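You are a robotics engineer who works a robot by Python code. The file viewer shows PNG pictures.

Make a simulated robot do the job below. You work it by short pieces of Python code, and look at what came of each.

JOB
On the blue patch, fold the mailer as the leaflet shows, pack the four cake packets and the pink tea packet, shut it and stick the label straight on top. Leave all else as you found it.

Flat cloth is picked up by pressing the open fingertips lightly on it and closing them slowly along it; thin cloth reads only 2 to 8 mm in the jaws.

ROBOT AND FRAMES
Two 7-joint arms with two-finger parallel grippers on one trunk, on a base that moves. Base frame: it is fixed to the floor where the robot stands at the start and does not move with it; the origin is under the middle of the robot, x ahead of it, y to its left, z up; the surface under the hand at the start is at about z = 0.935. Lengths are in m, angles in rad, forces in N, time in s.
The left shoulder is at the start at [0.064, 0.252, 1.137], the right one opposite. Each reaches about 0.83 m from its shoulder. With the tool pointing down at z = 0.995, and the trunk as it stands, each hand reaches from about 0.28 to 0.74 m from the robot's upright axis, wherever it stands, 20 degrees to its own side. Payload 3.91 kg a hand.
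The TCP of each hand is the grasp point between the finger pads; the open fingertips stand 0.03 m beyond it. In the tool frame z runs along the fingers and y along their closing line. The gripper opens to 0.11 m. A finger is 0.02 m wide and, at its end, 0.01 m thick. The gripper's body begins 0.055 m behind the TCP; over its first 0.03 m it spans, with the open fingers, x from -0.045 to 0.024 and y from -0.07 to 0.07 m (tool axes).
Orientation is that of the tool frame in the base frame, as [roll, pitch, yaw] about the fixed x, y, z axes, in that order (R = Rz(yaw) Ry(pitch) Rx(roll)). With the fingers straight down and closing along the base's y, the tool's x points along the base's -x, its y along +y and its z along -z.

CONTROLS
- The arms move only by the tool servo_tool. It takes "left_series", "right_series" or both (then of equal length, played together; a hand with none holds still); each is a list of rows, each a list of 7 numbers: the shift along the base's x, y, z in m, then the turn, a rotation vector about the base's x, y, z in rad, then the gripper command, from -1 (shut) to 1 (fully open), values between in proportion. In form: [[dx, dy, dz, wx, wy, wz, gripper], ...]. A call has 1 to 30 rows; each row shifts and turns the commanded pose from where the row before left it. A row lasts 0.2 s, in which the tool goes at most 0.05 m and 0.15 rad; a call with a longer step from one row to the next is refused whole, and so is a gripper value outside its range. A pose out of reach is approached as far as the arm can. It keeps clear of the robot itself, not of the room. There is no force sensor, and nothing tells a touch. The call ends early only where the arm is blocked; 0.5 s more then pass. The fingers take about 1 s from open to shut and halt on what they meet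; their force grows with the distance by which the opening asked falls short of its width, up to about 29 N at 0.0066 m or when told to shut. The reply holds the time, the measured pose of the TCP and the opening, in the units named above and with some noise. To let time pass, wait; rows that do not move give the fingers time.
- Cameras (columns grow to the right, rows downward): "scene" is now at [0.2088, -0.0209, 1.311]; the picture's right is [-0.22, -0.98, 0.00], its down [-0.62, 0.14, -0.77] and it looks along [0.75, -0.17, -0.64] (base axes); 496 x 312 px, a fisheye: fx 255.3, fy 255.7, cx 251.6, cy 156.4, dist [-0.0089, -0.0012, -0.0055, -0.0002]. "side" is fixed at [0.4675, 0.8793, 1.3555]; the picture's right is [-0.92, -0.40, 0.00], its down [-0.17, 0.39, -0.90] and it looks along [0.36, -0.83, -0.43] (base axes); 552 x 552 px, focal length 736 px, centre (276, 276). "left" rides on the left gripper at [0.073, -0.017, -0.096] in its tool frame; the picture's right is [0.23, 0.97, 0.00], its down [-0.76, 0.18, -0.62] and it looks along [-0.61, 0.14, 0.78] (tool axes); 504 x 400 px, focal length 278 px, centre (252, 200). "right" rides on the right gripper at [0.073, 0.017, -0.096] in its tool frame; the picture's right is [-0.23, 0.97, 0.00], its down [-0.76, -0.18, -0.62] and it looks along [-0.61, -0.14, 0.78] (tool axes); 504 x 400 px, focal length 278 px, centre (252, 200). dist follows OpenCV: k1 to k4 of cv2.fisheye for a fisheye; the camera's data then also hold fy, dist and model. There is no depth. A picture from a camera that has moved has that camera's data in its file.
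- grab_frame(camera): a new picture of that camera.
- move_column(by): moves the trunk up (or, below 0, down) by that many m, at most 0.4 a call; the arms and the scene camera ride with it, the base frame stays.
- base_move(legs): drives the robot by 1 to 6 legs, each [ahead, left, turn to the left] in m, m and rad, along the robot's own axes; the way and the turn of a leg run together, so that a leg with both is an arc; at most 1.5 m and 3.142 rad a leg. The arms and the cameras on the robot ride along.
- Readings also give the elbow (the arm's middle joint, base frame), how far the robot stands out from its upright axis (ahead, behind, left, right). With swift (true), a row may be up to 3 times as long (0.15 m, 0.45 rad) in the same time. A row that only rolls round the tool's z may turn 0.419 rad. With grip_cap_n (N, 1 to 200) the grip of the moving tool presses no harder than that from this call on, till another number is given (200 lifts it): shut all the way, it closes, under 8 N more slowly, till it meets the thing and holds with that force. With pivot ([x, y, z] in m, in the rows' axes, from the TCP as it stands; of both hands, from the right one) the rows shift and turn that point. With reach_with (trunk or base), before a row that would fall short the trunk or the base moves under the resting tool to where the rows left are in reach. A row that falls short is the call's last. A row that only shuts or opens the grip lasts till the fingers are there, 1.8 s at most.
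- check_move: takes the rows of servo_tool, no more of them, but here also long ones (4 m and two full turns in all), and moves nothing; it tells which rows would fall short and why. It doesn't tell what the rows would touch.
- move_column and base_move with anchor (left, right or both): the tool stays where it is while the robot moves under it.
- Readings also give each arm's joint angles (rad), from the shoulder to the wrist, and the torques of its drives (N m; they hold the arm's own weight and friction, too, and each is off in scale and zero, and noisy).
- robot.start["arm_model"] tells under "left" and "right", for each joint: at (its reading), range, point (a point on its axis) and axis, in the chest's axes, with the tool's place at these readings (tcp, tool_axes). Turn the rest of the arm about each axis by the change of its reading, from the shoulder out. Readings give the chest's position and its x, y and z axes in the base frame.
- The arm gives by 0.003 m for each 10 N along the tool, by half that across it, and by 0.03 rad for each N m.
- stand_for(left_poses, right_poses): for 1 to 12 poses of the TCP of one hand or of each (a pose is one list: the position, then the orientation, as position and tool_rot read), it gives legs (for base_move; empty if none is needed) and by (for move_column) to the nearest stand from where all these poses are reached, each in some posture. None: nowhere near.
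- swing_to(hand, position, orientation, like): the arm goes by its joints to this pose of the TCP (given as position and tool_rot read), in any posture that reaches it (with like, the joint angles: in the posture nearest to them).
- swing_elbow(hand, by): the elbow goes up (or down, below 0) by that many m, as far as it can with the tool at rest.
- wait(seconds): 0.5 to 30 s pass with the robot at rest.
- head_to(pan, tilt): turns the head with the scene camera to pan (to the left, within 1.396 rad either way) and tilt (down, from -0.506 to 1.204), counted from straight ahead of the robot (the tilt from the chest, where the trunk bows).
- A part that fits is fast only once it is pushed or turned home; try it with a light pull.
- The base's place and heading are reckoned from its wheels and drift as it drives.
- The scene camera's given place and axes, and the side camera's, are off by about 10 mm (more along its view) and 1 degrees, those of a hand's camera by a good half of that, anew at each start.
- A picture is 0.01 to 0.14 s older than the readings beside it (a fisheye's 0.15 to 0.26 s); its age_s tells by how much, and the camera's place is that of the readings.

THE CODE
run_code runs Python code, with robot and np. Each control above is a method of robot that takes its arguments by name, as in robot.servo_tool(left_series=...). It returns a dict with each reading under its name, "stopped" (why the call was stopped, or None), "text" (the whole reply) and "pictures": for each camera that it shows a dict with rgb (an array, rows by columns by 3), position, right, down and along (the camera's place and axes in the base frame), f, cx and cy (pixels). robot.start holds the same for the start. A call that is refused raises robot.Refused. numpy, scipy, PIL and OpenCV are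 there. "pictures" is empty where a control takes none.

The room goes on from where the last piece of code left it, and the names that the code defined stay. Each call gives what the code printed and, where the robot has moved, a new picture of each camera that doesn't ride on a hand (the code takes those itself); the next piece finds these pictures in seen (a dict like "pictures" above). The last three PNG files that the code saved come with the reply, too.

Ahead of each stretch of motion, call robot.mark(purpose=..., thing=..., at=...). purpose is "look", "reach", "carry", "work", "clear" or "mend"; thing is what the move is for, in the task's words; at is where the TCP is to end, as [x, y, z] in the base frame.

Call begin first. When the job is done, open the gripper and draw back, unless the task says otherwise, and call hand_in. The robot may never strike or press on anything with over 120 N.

Request:
begin()

```text
The code runs in /workdir/runs/start0.
clock: 0.0
left_position: [0.4139, 0.1234, 1.115]
left_tool_rot: [-3.141, -0.001, -3.141]
left_finger_gap: 0.1098
left_joint angles: [2.536, 0.602, -1.628, 1.948, 2.035, -1.628, 1.347]
left_joint torques: [15.6, 0.16, 7.49, -1.72, -0.2, 0.04, 0.15]
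left_elbow: [0.3177, 0.4175, 1.2763]
right_position: [0.4771, -0.2803, 1.1387]
right_tool_rot: [-3.14, 0.0, -3.14]
right_finger_gap: 0.1099
right_joint angles: [-0.077, 2.445, 0.717, 1.744, 2.276, -1.428, 0.66]
right_joint torques: [12.54, 5.14, 6.33, -5.0, 0.02, 0.03, 0.04]
right_elbow: [0.223, -0.4495, 1.3536]
trunk travel left (down, up): [-0.4, 0.114]
robot x, y, heading: [0.0011, 0.0006, 0.003]
stands out: [0.53, 0.291, 0.478, 0.532]
chest position: [0.0467, -0.0002, 1.1454]
chest axes: [[0.8926, 0.0, -0.4508], [0.0, 1.0, 0.0], [0.4508, 0.0, 0.8926]]
head pan, tilt: [-0.218, 0.689]
at 0 s; pictures: scene, side
```

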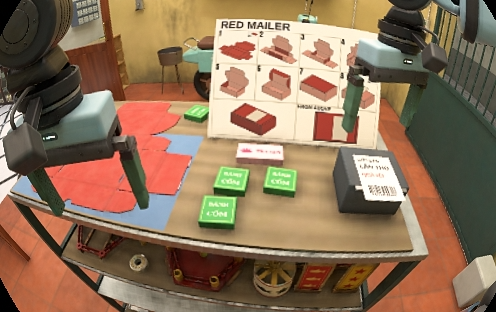

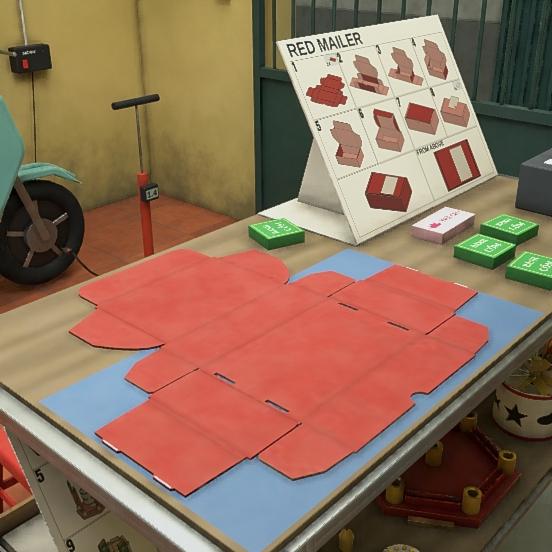

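```python
from PIL import Image
import cv2, json
print(robot.start.keys())
print(robot.start["arm_model"])
P={}
for c in ["scene","side","left","right"]:
    r=robot.grab_frame(camera=c)
    P[c]=r["pictures"][c]
    print(c,{k:v for k,v in P[c].items() if k!='rgb'})
def save(p,name,s=2,box=None):
    im=p['rgb'] if isinstance(p,dict) else p
    if box is not None:
        im=im[box[1]:box[3],box[0]:box[2]]
    im=cv2.resize(np.ascontiguousarray(im),None,fx=s,fy=s,interpolation=cv2.INTER_CUBIC)
    Image.fromarray(im).save(name)
save(P['left'],'l.png',2);save(P['right'],'r.png',2);save(P['side'],'s.png',4,(270,0,520,250))
```

```text
dict_keys(['stopped', 'text', 'clock', 'left_position', 'left_tool_rot', 'left_finger_gap', 'left_joint angles', 'left_joint torques', 'left_elbow', 'right_position', 'right_tool_rot', 'right_finger_gap', 'right_joint angles', 'right_joint torques', 'right_elbow', 'trunk travel left (down, up)', 'robot x, y, heading', 'stands out', 'chest position', 'chest axes', 'head pan, tilt', 'pictures', 'arm_model'])
{'left': {'at': [2.53649, 0.60196, -1.62909, 1.94849, 2.0347, -1.62909, 1.34827], 'range': [[-1.15192, 2.96706], [-0.40143, 2.56563], [-2.56563, 2.56563], [0.03491, 2.51327], [-2.86234, 2.86234], [-2.00713, 2.00713], [-3.00197, 3.00197]], 'point': [[0.02, 0.182, 0.0], [0.02, 0.252, 0.0], [0.0668, 0.3085, 0.0677], [0.1871, 0.4158, 0.2385], [0.221, 0.3268, 0.2771], [0.2567, 0.1234, 0.3087], [0.2815, 0.1234, 0.2596]], 'axis': [[0.0, -1.0, 0.0], [-0.8224, 0.0, 0.5689], [-0.4689, -0.5663, -0.6778], [0.8023, 0.048, -0.595], [-0.1705, 0.9737, -0.1514], [-0.8706, -0.2208, -0.4396], [-0.4508, 0.0001, 0.8926]], 'slides': [False, False, False, False, False, False, False], 'tcp': [0.3423, 0.1234, 0.1391], 'tool_axes': [[-0.8926, -0.0001, -0.4508], [-0.0001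, 1.0, -0.0001], [0.4508, -0.0001, -0.8926]]}, 'right': {'at': [-0.07679, 2.44573, 0.71681, 1.74341, 2.27573, -1.42733, 0.66008], 'range': [[-1.15192, 2.96706], [-0.40143, 2.56563], [-2.56563, 2.56563], [0.03491, 2.51327], [-2.86234, 2.86234], [-2.00713, 2.00713], [-3.00197, 3.00197]], 'point': [[0.02, -0.182, 0.0], [0.02, -0.252, 0.0], [0.0259, -0.316, 0.0764], [0.0631, -0.4502, 0.2655], [0.1438, -0.4069, 0.3122], [0.303, -0.2801, 0.3592], [0.3279, -0.2801, 0.3101]], 'axis': [[0.0, -1.0, 0.0], [-0.9971, 0.0, 0.0767], [0.0589, -0.6411, 0.7652], [-0.618, 0.5786, 0.5323], [0.7622, 0.6069, 0.2253], [0.5472, -0.7899, 0.2766], [0.4513, 0.0002, -0.8924]], 'slides': [False, False, False, False, False, False, False], 'tcp': [0.3888, -0.2801, 0.1897], 'tool_axes': [[-0.8924, 0.0001, -0.4513], [0.0, 1.0, 0.0002], [0.4513, 0.0002, -0.8924]]}}
scene {'position': array([ 0.2088, -0.0209,  1.311 ]), 'right': array([-0.2158, -0.9764,  0.    ]), 'down': array([-0.6206,  0.1372, -0.772 ]), 'along': array([ 0.7538, -0.1666, -0.6356]), 'f': 255.3, 'cx': 251.6, 'cy': 156.4, 'fy': 255.7, 'dist': array([-0.0089, -0.0012, -0.0055, -0.0002]), 'model': 'fisheye', 'age_s': 0.161}
side {'position': array([0.4675, 0.8793, 1.3555]), 'right': array([-0.918 , -0.3965,  0.    ]), 'down': array([-0.1698,  0.3932, -0.9036]), 'along': array([ 0.3583, -0.8296, -0.4283]), 'f': 735.6, 'cx': 276.0, 'cy': 276.0, 'age_s': 0.045}
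left {'position': array([0.341 , 0.1058, 1.212 ]), 'right': array([-2.278e-01,  9.737e-01,  8.000e-04]), 'down': array([0.7623, 0.1778, 0.6223]), 'along': array([ 0.6058,  0.1424, -0.7828]), 'f': 278.4, 'cx': 252.0, 'cy': 200.0, 'age_s': 0.018}
right {'position': array([ 0.4069, -0.2633,  1.2357]), 'right': array([ 2.258e-01,  9.741e-01, -9.000e-04]), 'down': array([ 0.7616, -0.1759,  0.6238]), 'along': array([ 0.6075, -0.1415, -0.7817]), 'f': 278.4, 'cx': 252.0, 'cy': 200.0, 'age_s': 0.025}
at 0 s; pictures: l.png, r.png, s.png
```

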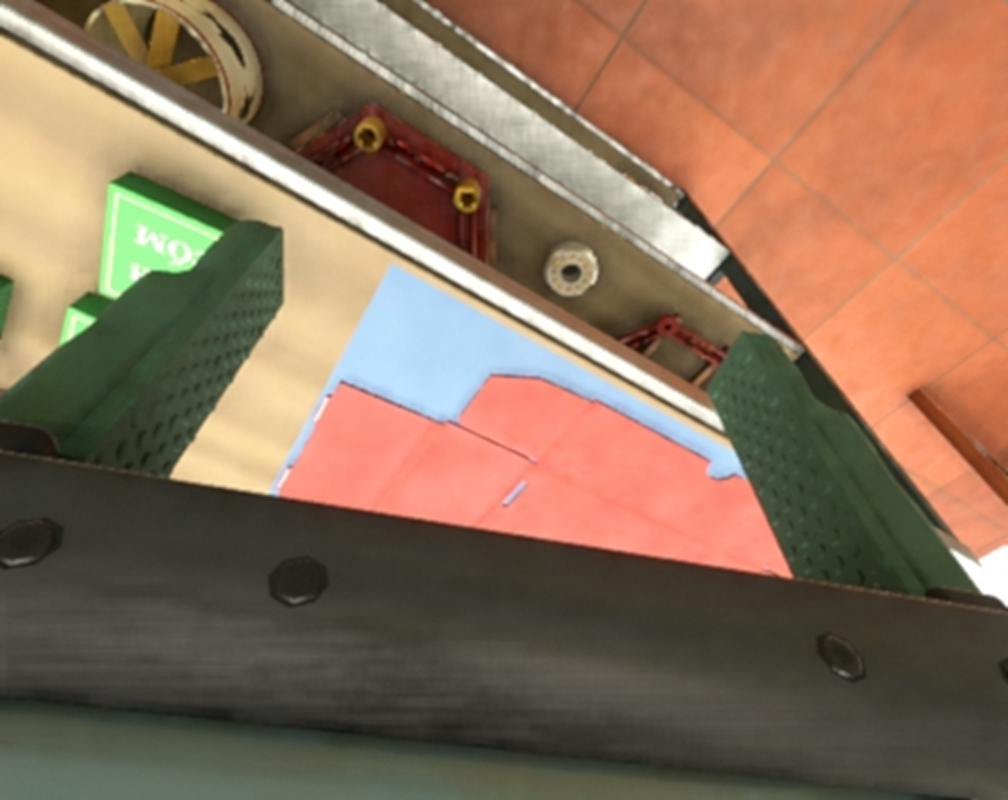

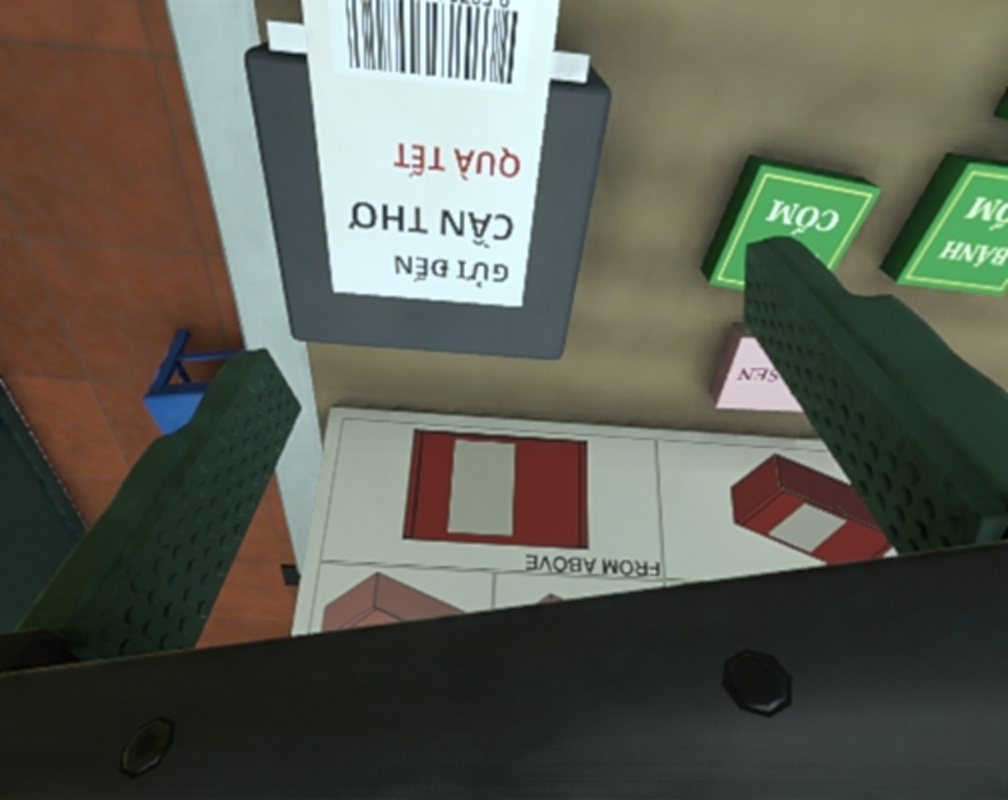

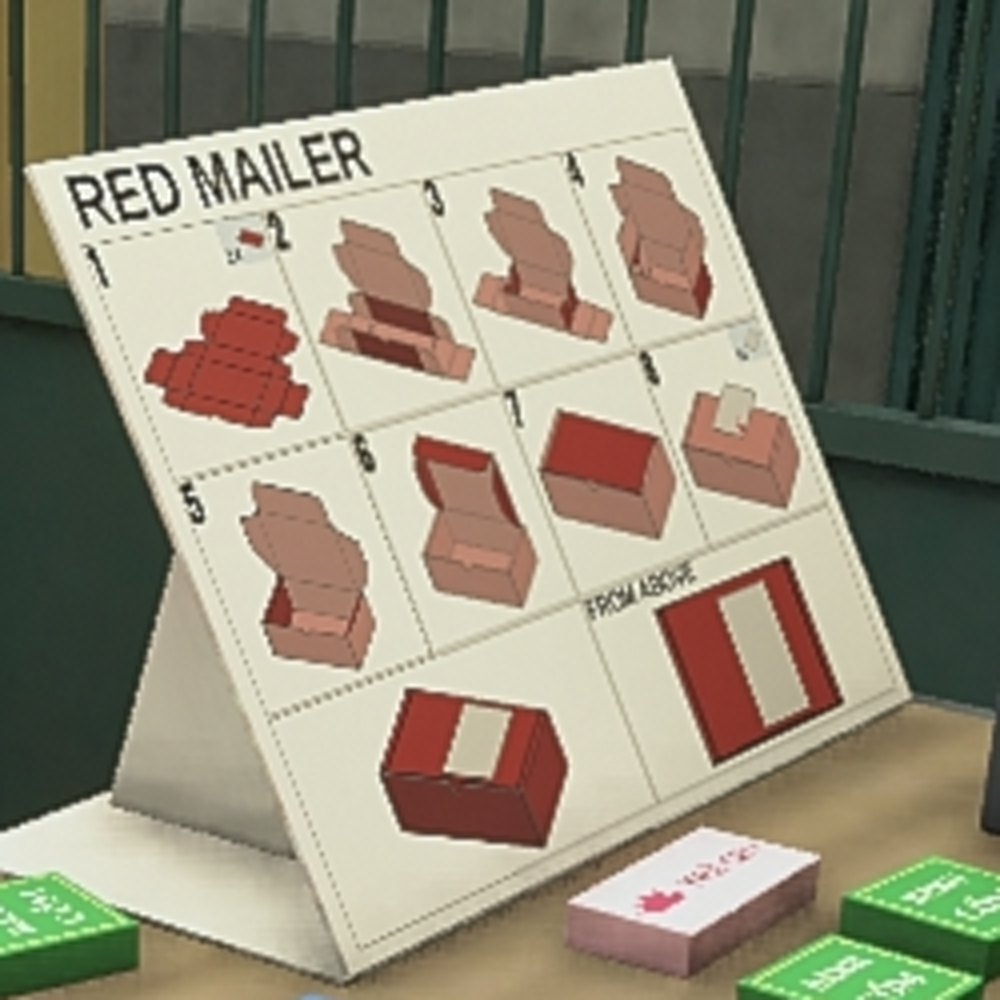

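```python
def avg(c,n=8):
    ims=[]
    for i in range(n):
        p=robot.grab_frame(camera=c)["pictures"][c]
        ims.append(p['rgb'].astype(np.float32))
    p=dict(p);p['rgb']=np.clip(np.mean(ims,0),0,255).astype(np.uint8)
    return p
S0=avg('side');C0=avg('scene')
save(C0,'a.png',6,(200,10,390,150));save(S0,'b.png',2.6,(50,230,510,510));save(C0,'c.png',3)
print(robot.grab_frame(camera='side')['text'])
```

```text
taken
at 0 s; pictures: a.png, b.png, c.png
```

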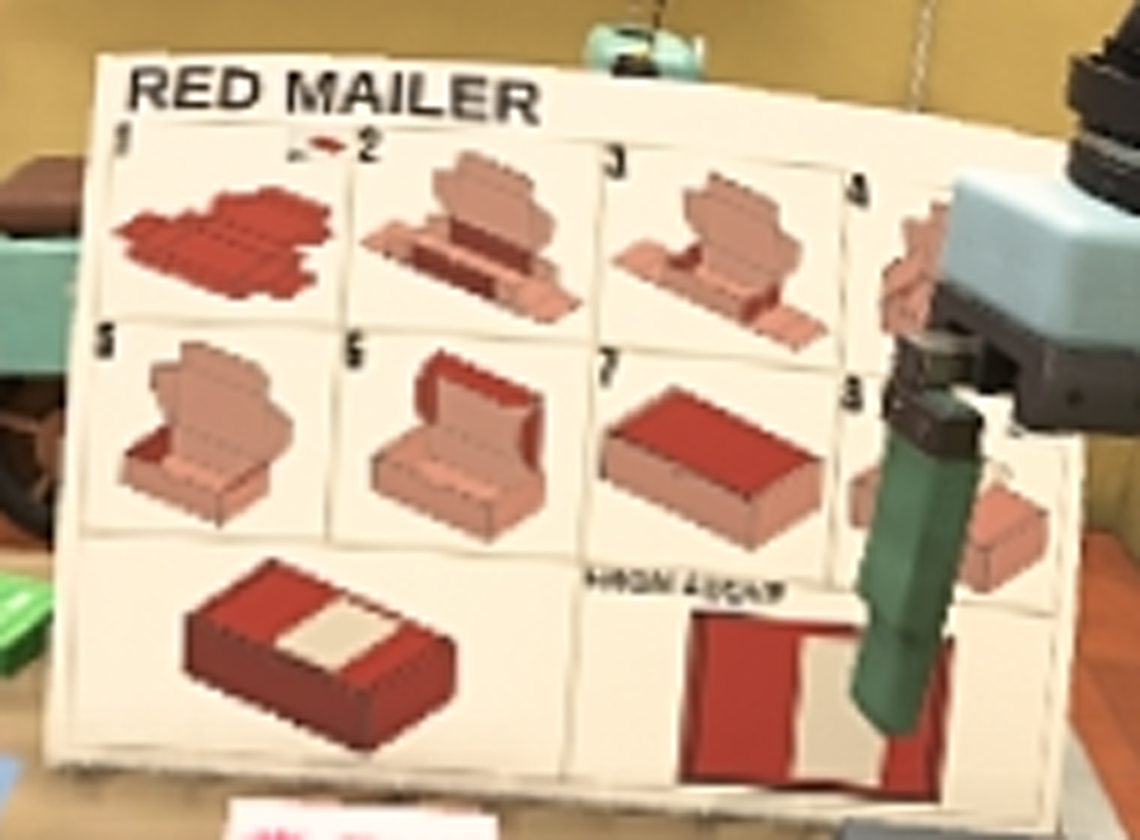

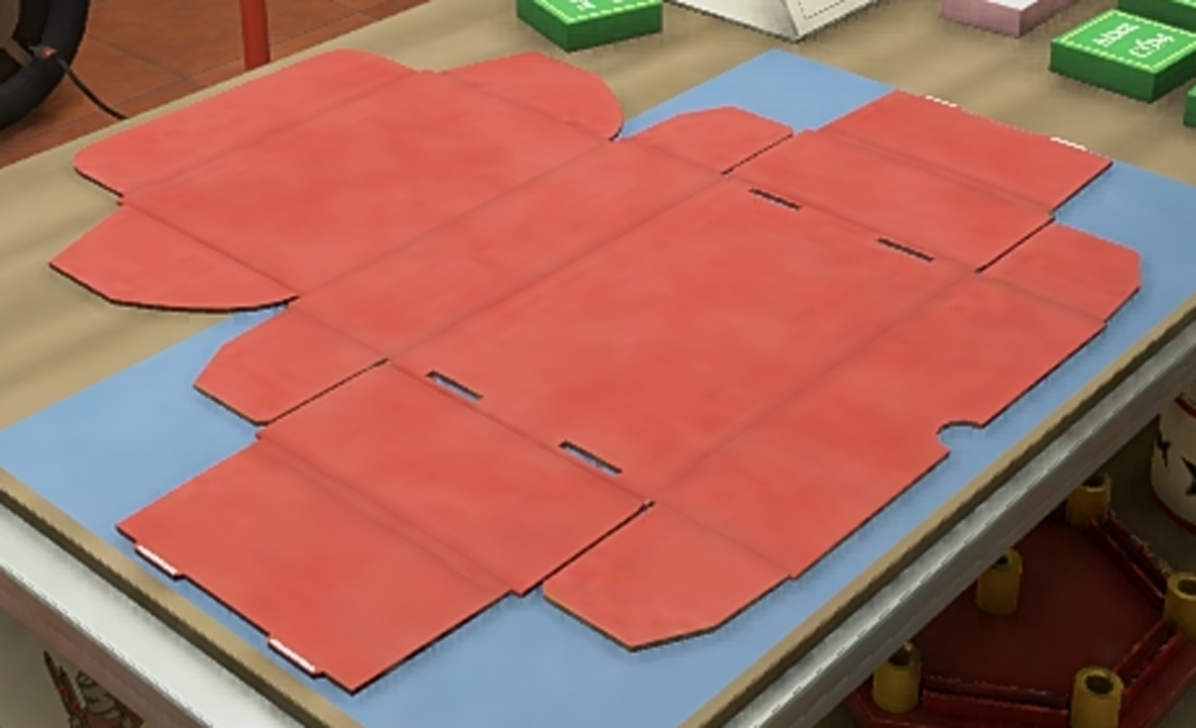

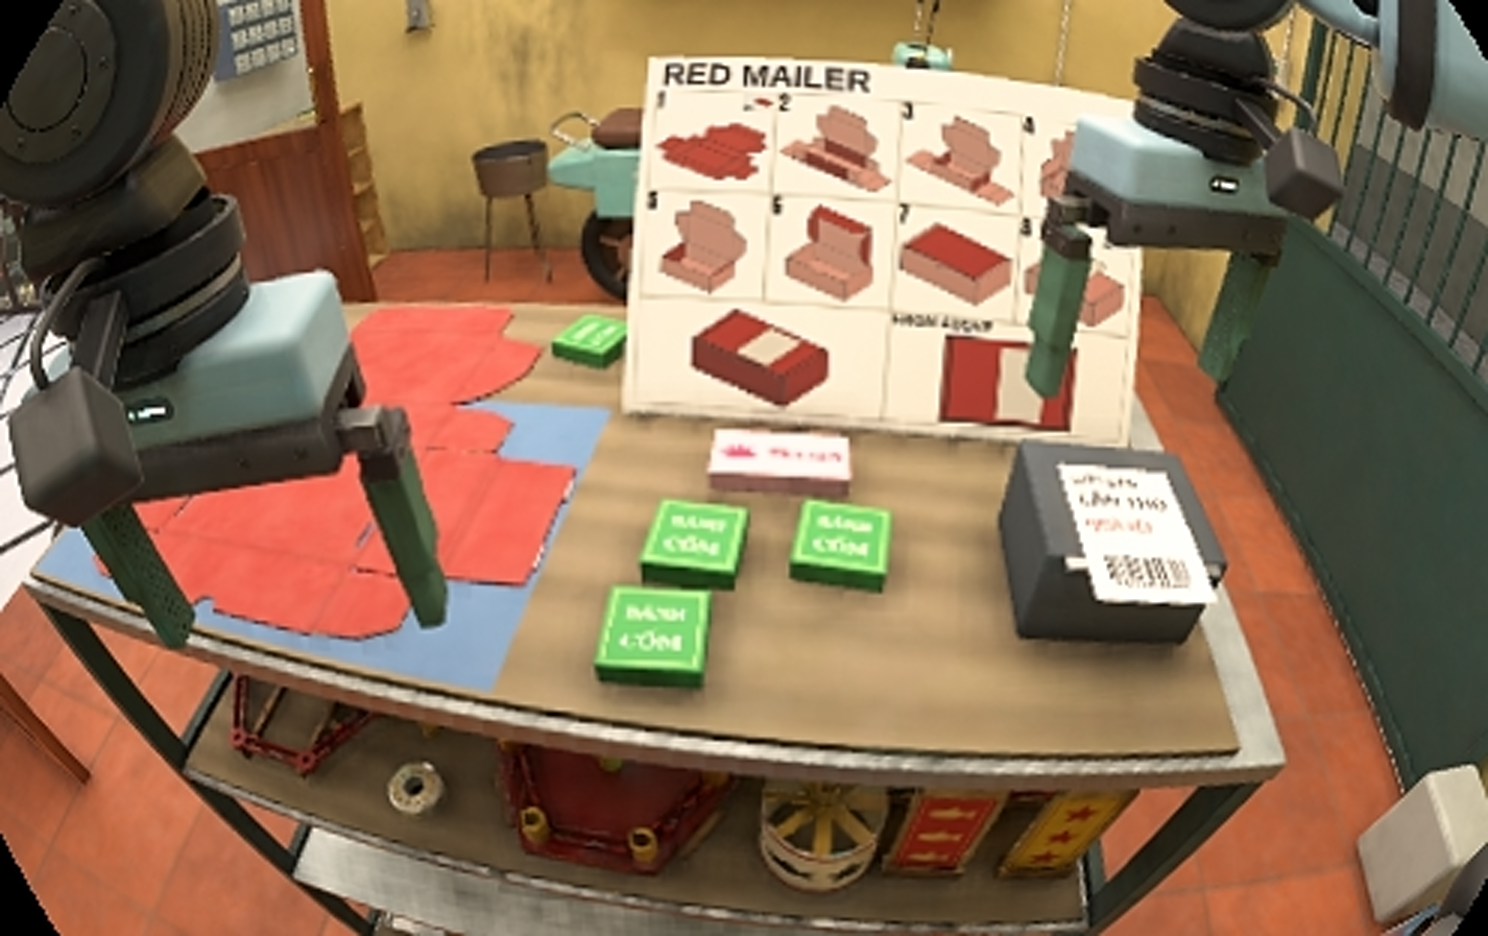

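```python
from scipy.spatial.transform import Rotation as Rot
def proj(p,X):
    X=np.asarray(X,float); d=X-p['position']
    x=d@p['right'];y=d@p['down'];z=d@p['along']
    if p.get('model')=='fisheye':
        r=np.hypot(x,y);th=np.arctan2(r,z);k=p['dist']
        td=th*(1+k[0]*th**2+k[1]*th**4+k[2]*th**6+k[3]*th**8)
        s=td/np.maximum(r,1e-9)
        return np.stack([p['cx']+p['f']*x*s,p['cy']+p['fy']*y*s],-1)
    z=np.where(z>1e-3,z,np.nan)
    return np.stack([p['cx']+p['f']*x/z,p['cy']+p['f']*y/z],-1)
def ray(p,uv):
    u,v=uv
    if p.get('model')=='fisheye':
        a=(u-p['cx'])/p['f'];b=(v-p['cy'])/p['fy'];td=np.hypot(a,b);th=td;k=p['dist']
        for i in range(20): th=td/(1+k[0]*th**2+k[1]*th**4+k[2]*th**6+k[3]*th**8)
        s=np.sin(th)/max(td,1e-9);d=a*s*p['right']+b*s*p['down']+np.cos(th)*p['along']
    else:
        d=(u-p['cx'])/p['f']*p['right']+(v-p['cy'])/p['f']*p['down']+p['along']
    return d/np.linalg.norm(d)
def onz(p,uv,z):
    d=ray(p,uv);return p['position']+d*(z-p['position'][2])/d[2]
def top(p,z,xr=(0.25,0.95),yr=(-0.5,0.6),res=0.001,grid=0.05):
    xs=np.arange(xr[1],xr[0],-res);ys=np.arange(yr[1],yr[0],-res)
    X,Y=np.meshgrid(xs,ys,indexing='ij')
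    uv=proj(p,np.stack([X,Y,np.full_like(X,z)],-1)).astype(np.float32)
    uv=np.nan_to_num(uv,nan=-10)
    im=cv2.remap(p['rgb'],uv[...,0],uv[...,1],cv2.INTER_CUBIC)
    if grid:
        ov=im.copy()
        for x in np.arange(np.ceil(xr[0]/grid)*grid,xr[1],grid):
            r=int(round((xr[1]-x)/res));cv2.line(ov,(0,r),(im.shape[1],r),(255,255,255),1);cv2.putText(im,'%.2f'%x,(2,r-2),0,0.4,(0,255,255),1);cv2.putText(ov,'%.2f'%x,(2,r-2),0,0.4,(0,255,255),1)
        for y in np.arange(np.ceil(yr[0]/grid)*grid,yr[1],grid):
            c=int(round((yr[1]-y)/res));cv2.line(ov,(c,0),(c,im.shape[0]),(255,255,255),1);cv2.putText(im,'%.2f'%y,(c+2,12),0,0.4,(0,255,255),1);cv2.putText(ov,'%.2f'%y,(c+2,12),0,0.4,(0,255,255),1)
        im=cv2.addWeighted(im,0.7,ov,0.3,0)
    return im
Image.fromarray(top(S0,0.937)).save('a.png');Image.fromarray(top(C0,0.937)).save('b.png');Image.fromarray(top(P['left'],0.937)).save('c.png')
```

```text
at 0 s; pictures: a.png, b.png, c.png
```

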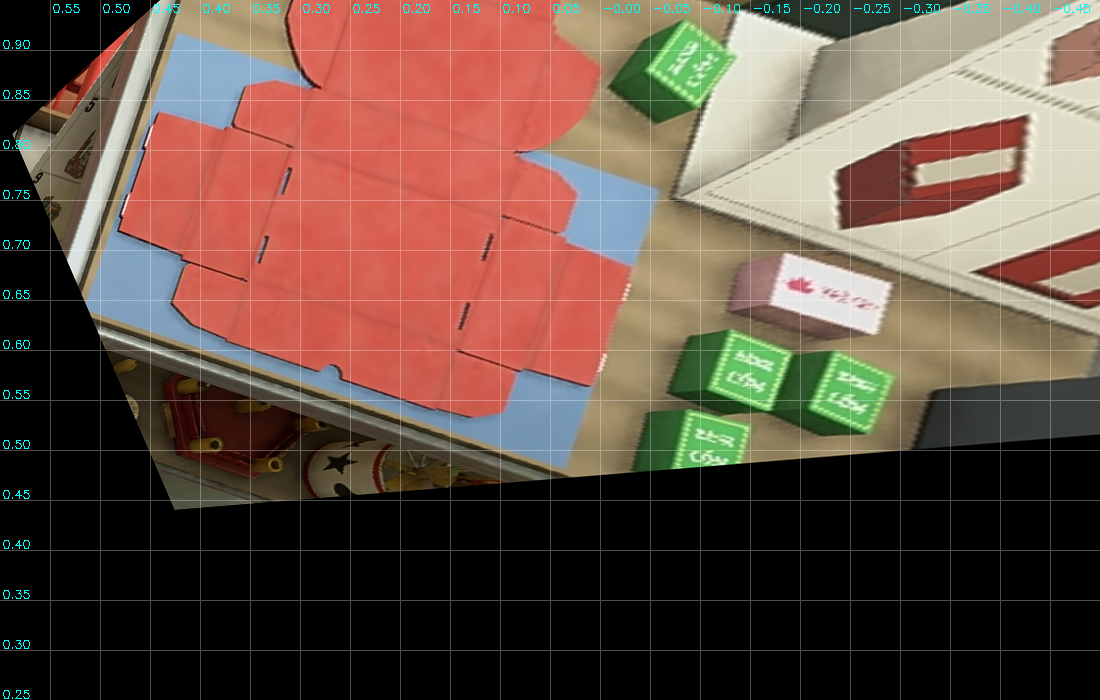

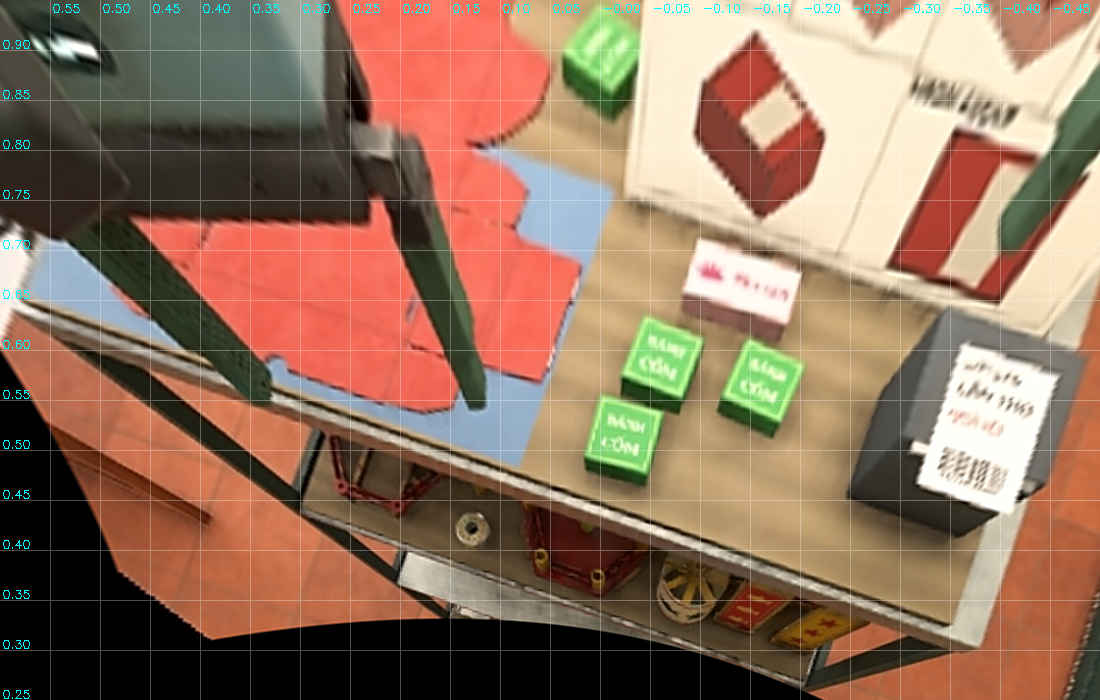

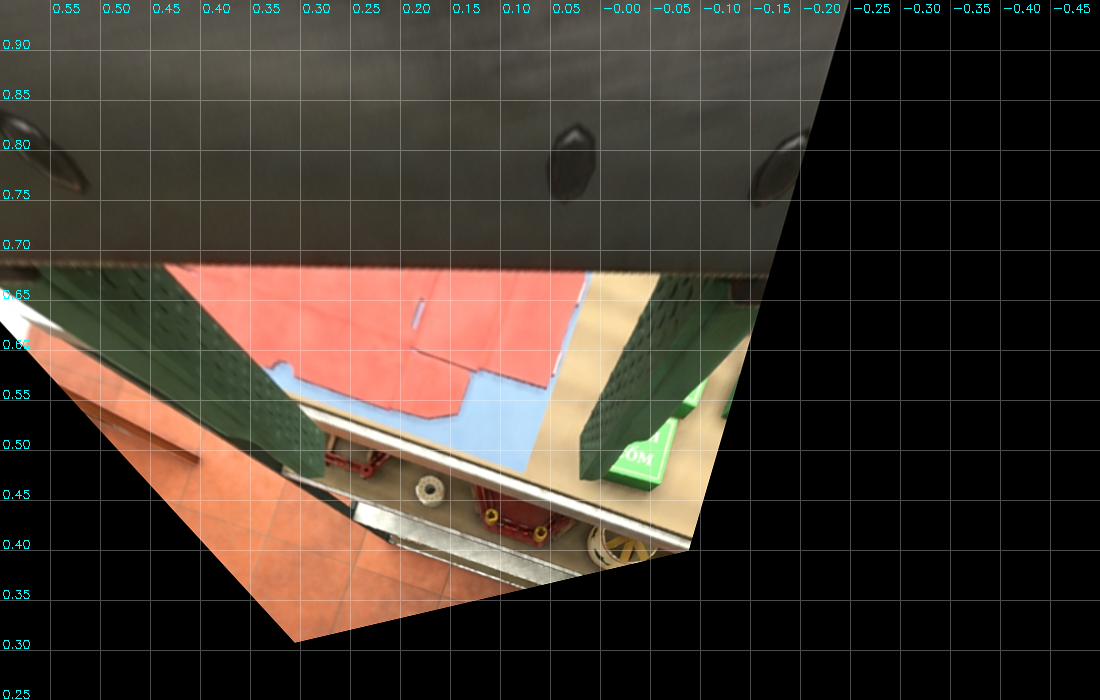

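```python
save(P['left'],'a.png',6,(120,120,400,300))
Image.fromarray(top(S0,0.937,xr=(0.5,1.12),yr=(-0.1,0.56),res=0.0006,grid=0)).save('b.png')
th=np.radians(-18.6);f=np.array([np.cos(th),np.sin(th),0]);l=np.array([-np.sin(th),np.cos(th),0])
def W(u,v,z): return list(u*f+v*l+np.array([0,0,z]))
for u in [0.7,0.8,0.85,0.9,0.95,1.0,1.05]:
    try:
        r=robot.stand_for(left_poses=[W(u,0.55,0.97)+[np.pi,0,np.pi+th]],right_poses=[W(u,0.42,0.97)+[np.pi,0,np.pi+th]])
        print(u,r['text'])
    except Exception as e: print(u,e)
```

```text
0.7 legs: [[0.225, 0.3, 0.0]]
by: -0.1
0.8 legs: [[1.05, 0.75, 0.0], [0.0, 0.0, -1.571]]
by: 0.0
0.85 legs: [[1.05, 0.75, 0.0], [0.0, 0.0, -1.571]]
by: 0.0
0.9 legs: [[1.05, 0.75, 0.0], [0.0, 0.0, -1.571]]
by: 0.0
0.95 legs: [[1.125, 0.75, 0.0], [0.0, 0.0, -1.571]]
by: -0.1
1.0 legs: None
by: None
1.05 legs: None
by: None
at 0 s; pictures: scene, side, a.png, b.png
```

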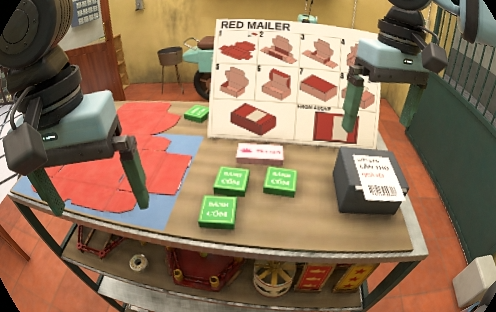

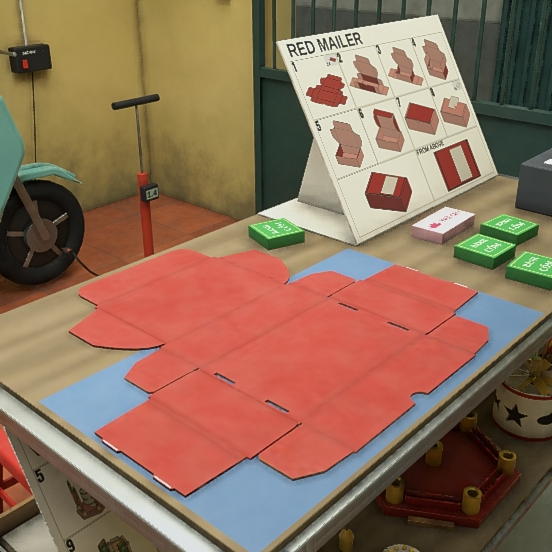

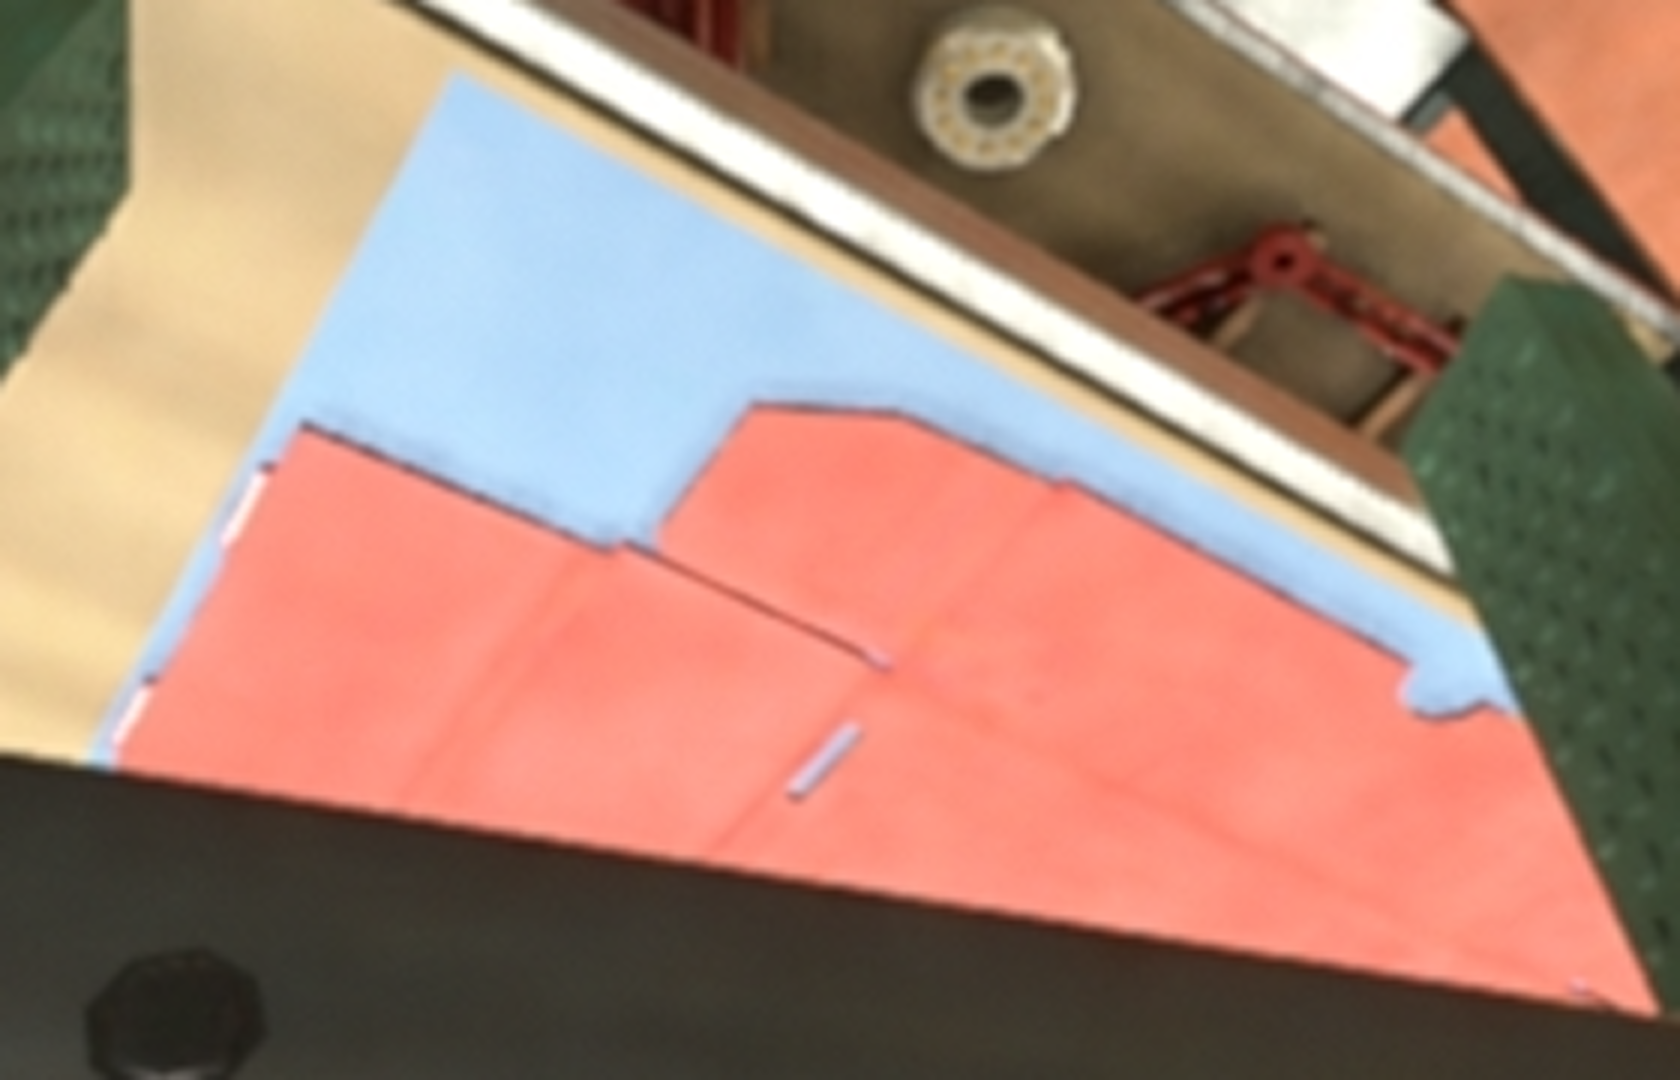

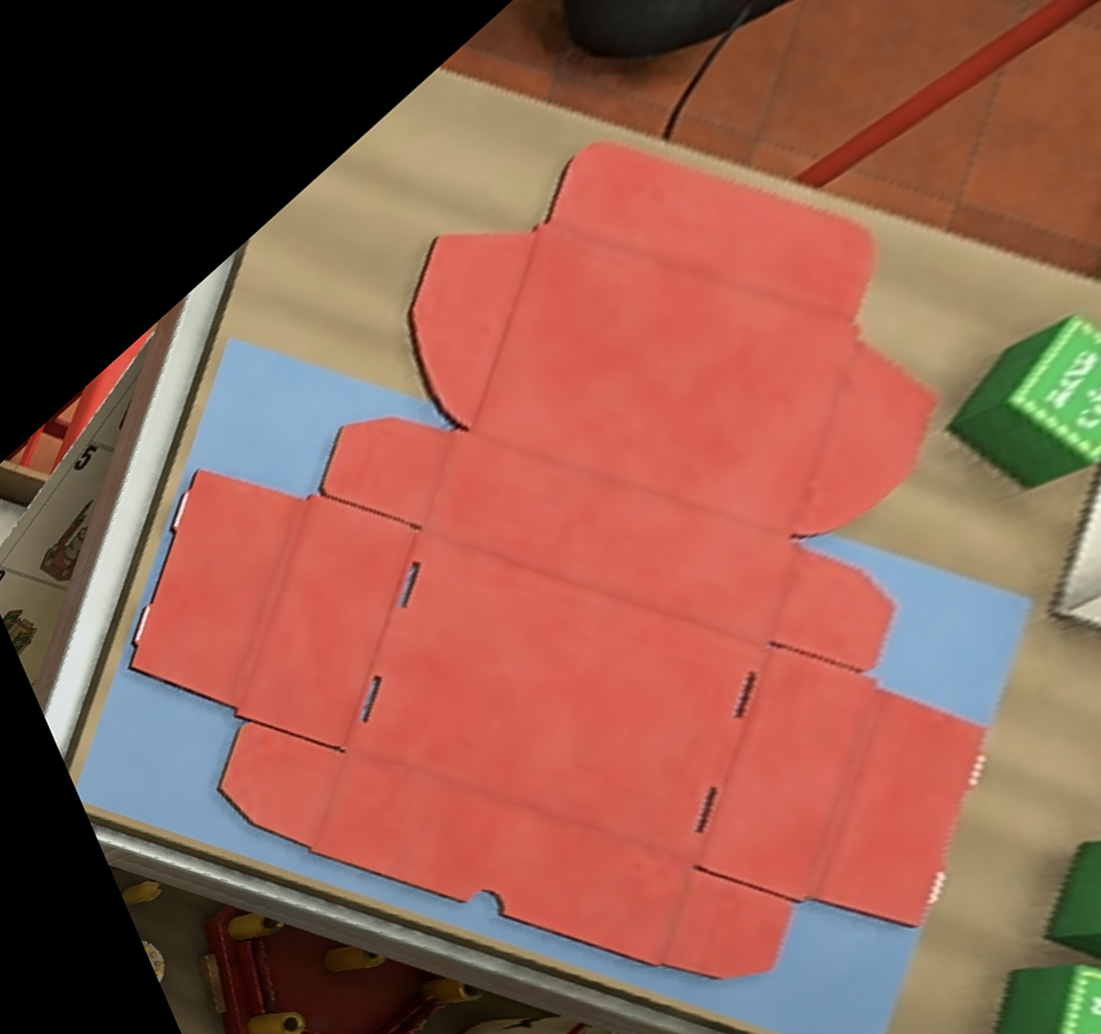

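```python
for u,v in [(0.7,0.6),(0.7,0.7),(0.7,0.8),(0.6,0.9),(0.74,0.5),(0.76,0.5),(0.78,0.5)]:
    r=robot.stand_for(left_poses=[W(u,v+0.07,0.97)+[np.pi,0,np.pi+th]],right_poses=[W(u,v-0.07,0.97)+[np.pi,0,np.pi+th]])
    print(u,v,r['text'].replace('\n',' '))
Image.fromarray(top(P['left'],0.0,xr=(-0.5,1.3),yr=(-0.6,1.8),res=0.003,grid=0.2)).save('a.png')
Image.fromarray(top(C0,0.0,xr=(-0.5,1.3),yr=(-0.6,1.8),res=0.003,grid=0.2)).save('b.png')
```

```text
0.7 0.6 legs: [[0.3, 0.525, 0.0], [0.0, 0.0, -0.262]] by: -0.1
0.7 0.7 legs: [[0.3, 0.525, 0.0]] by: 0.0
0.7 0.8 legs: [[0.45, 0.825, 0.0], [0.0, 0.0, -0.524]] by: 0.0
0.6 0.9 legs: [[0.375, 0.75, 0.0]] by: 0.0
0.74 0.5 legs: [[0.975, 0.825, 0.0], [0.0, 0.0, -1.571]] by: -0.1
0.76 0.5 legs: [[1.05, 0.75, 0.0], [0.0, 0.0, -1.571]] by: 0.0
0.78 0.5 legs: [[1.05, 0.75, 0.0], [0.0, 0.0, -1.571]] by: 0.0
at 0 s; pictures: scene, side, a.png, b.png
```

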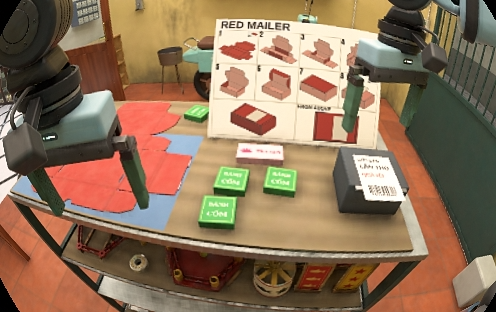

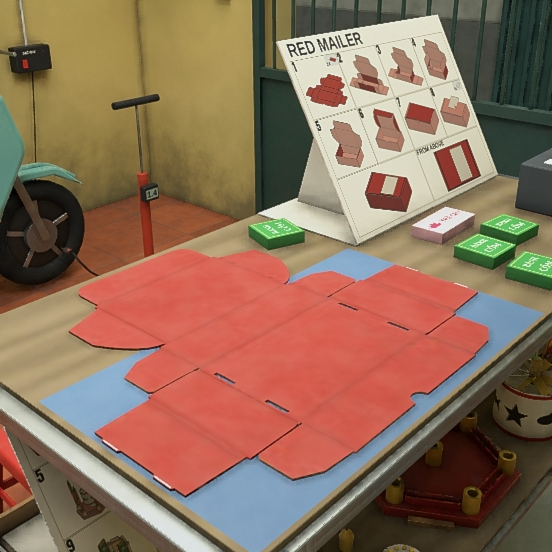

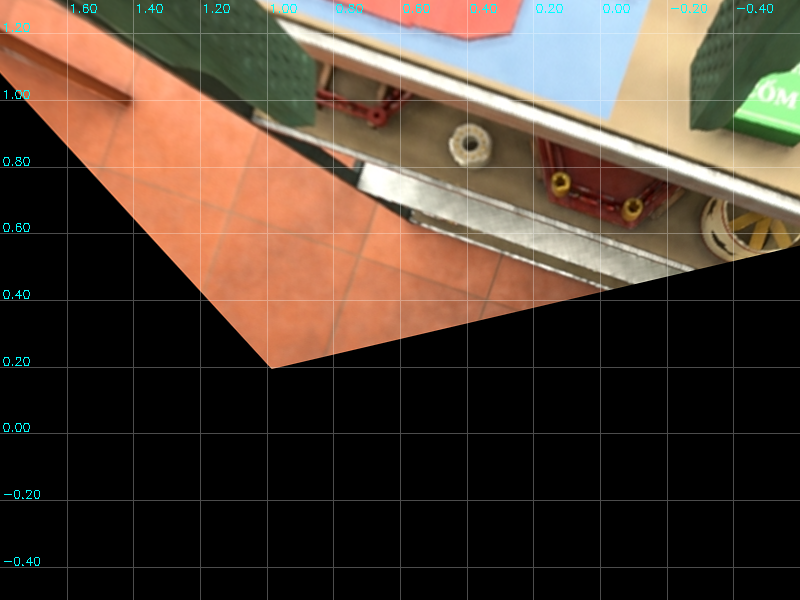

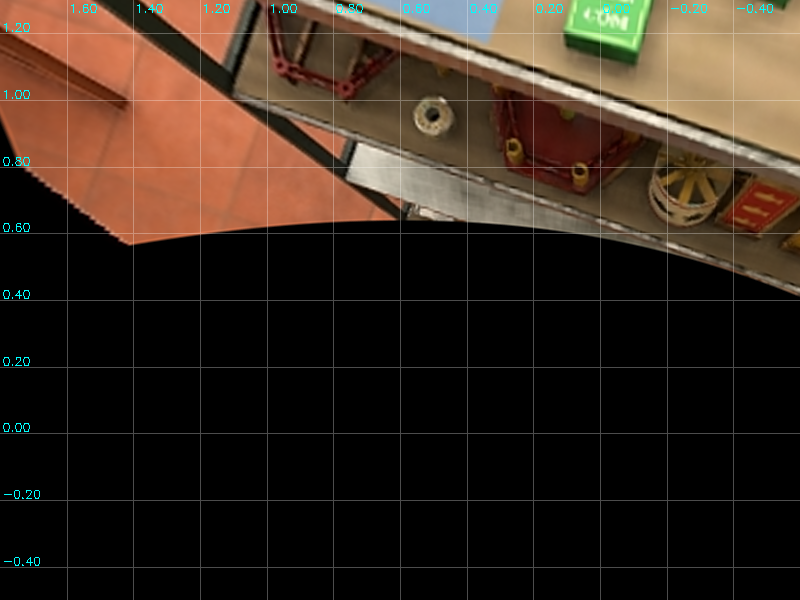

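```python
tgt=np.array(W(0.105,0.48,0))[:2]
st=robot.start
x0,y0,h0=st['robot x, y, heading']
dth=th-h0
A=np.array([[np.sin(dth)/dth,-(1-np.cos(dth))/dth],[(1-np.cos(dth))/dth,np.sin(dth)/dth]])
R0=np.array([[np.cos(h0),-np.sin(h0)],[np.sin(h0),np.cos(h0)]])
al=np.linalg.solve(A,R0.T@(tgt-[x0,y0]))
print(tgt,al,dth)
robot.mark(purpose="reach",thing="mailer",at=W(0.52,0.60,1.115))
r=robot.base_move(legs=[[float(al[0]),float(al[1]),float(dth)]])
print(r['text'])
r=robot.head_to(pan=0.0,tilt=0.85)
print(r['text'])
```

```text
[0.25261615 0.42143811] [0.1816964  0.45772613] -0.3276312408709453
clock: 4.9
left_position: [0.6854, 0.3899, 1.115]
left_tool_rot: [-3.141, -0.002, 2.806]
left_finger_gap: 0.1098
left_joint angles: [2.536, 0.602, -1.628, 1.948, 2.035, -1.628, 1.347]
left_joint torques: [15.73, 0.25, 7.52, -1.73, -0.19, 0.05, 0.14]
left_elbow: [0.6914, 0.6959, 1.2733]
right_position: [0.612, -0.0122, 1.1395]
right_tool_rot: [-3.14, 0.001, 2.804]
right_finger_gap: 0.1099
right_joint angles: [-0.077, 2.445, 0.717, 1.744, 2.276, -1.428, 0.66]
right_joint torques: [12.66, 5.07, 6.27, -5.05, 0.02, 0.05, 0.04]
right_elbow: [0.3145, -0.0847, 1.3523]
trunk travel left (down, up): [-0.4, 0.114]
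robot x, y, heading: [0.2534, 0.4087, -0.34]
stands out: [0.531, 0.291, 0.479, 0.531]
chest position: [0.2967, 0.3946, 1.146]
chest axes: [[0.8425, -0.2946, -0.451], [0.3301, 0.944, -0.0001], [0.4258, -0.1488, 0.8925]]
head pan, tilt: [-0.218, 0.689]
clock: 6.0
left_position: [0.6851, 0.3899, 1.1151]
left_tool_rot: [-3.141, -0.002, 2.806]
left_finger_gap: 0.1098
left_joint angles: [2.536, 0.602, -1.628, 1.948, 2.035, -1.628, 1.347]
left_joint torques: [15.64, 0.44, 7.51, -1.65, -0.2, 0.04, 0.15]
left_elbow: [0.6914, 0.6959, 1.2733]
right_position: [0.6117, -0.0122, 1.1396]
right_tool_rot: [-3.14, 0.001, 2.804]
right_finger_gap: 0.1099
right_joint angles: [-0.077, 2.445, 0.717, 1.744, 2.276, -1.428, 0.66]
right_joint torques: [12.57, 5.33, 6.34, -4.87, 0.03, 0.06, 0.06]
right_elbow: [0.3145, -0.0847, 1.3523]
trunk travel left (down, up): [-0.4, 0.114]
robot x, y, heading: [0.2534, 0.4087, -0.34]
stands out: [0.53, 0.291, 0.478, 0.532]
chest position: [0.2965, 0.3947, 1.146]
chest axes: [[0.8426, -0.2947, -0.4508], [0.3301, 0.9439, 0.0], [0.4255, -0.1488, 0.8926]]
head pan, tilt: [0.0, 0.85]
at 6 s; pictures: scene, side
```

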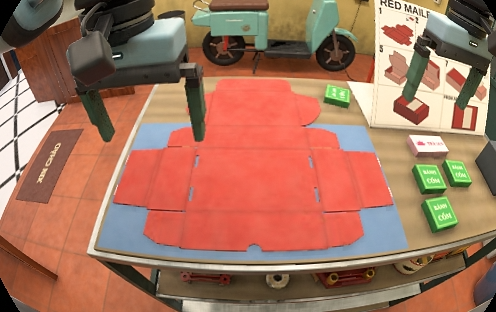

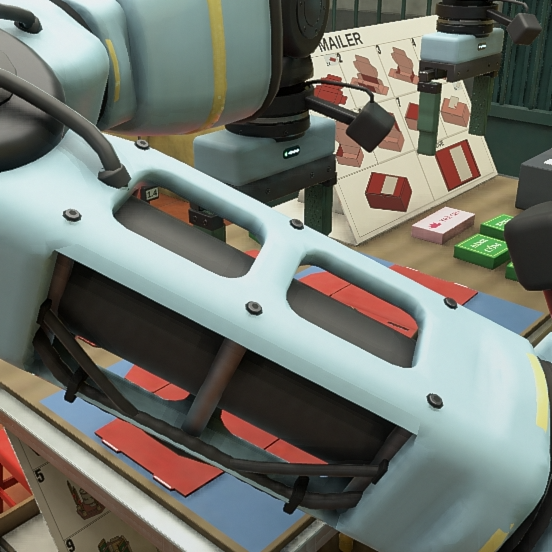

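```python
C1=avg('scene');L1=avg('left');R1=avg('right');S1=avg('side',3)
save(C1,'a.png',4,(80,50,480,280));save(L1,'b.png',2.5,(0,0,504,320));save(R1,'c.png',2.5,(0,0,504,340))
for p in (C1,L1,R1): print({k:v for k,v in p.items() if k!='rgb'})
```

```text
{'position': array([0.4443, 0.3432, 1.296 ]), 'right': array([-0.3308, -0.9437,  0.    ]), 'down': array([-0.7092,  0.2486, -0.6598]), 'along': array([ 0.6226, -0.2182, -0.7515]), 'f': 255.3, 'cx': 251.6, 'cy': 156.4, 'fy': 255.7, 'dist': array([-0.0089, -0.0012, -0.0055, -0.0002]), 'model': 'fisheye', 'age_s': 0.169}
{'position': array([0.6107, 0.3974, 1.2125]), 'right': array([ 1.068e-01,  9.943e-01, -4.000e-04]), 'down': array([ 0.7787, -0.0835,  0.6219]), 'along': array([ 0.6183, -0.0667, -0.7831]), 'f': 278.4, 'cx': 252.0, 'cy': 200.0, 'age_s': 0.027}
{'position': array([0.5511, 0.0271, 1.2358]), 'right': array([ 5.366e-01,  8.438e-01, -3.000e-04]), 'down': array([ 0.6602, -0.4196,  0.623 ]), 'along': array([ 0.5256, -0.3344, -0.7823]), 'f': 278.4, 'cx': 252.0, 'cy': 200.0, 'age_s': 0.034}
at 6 s; pictures: a.png, b.png, c.png
```

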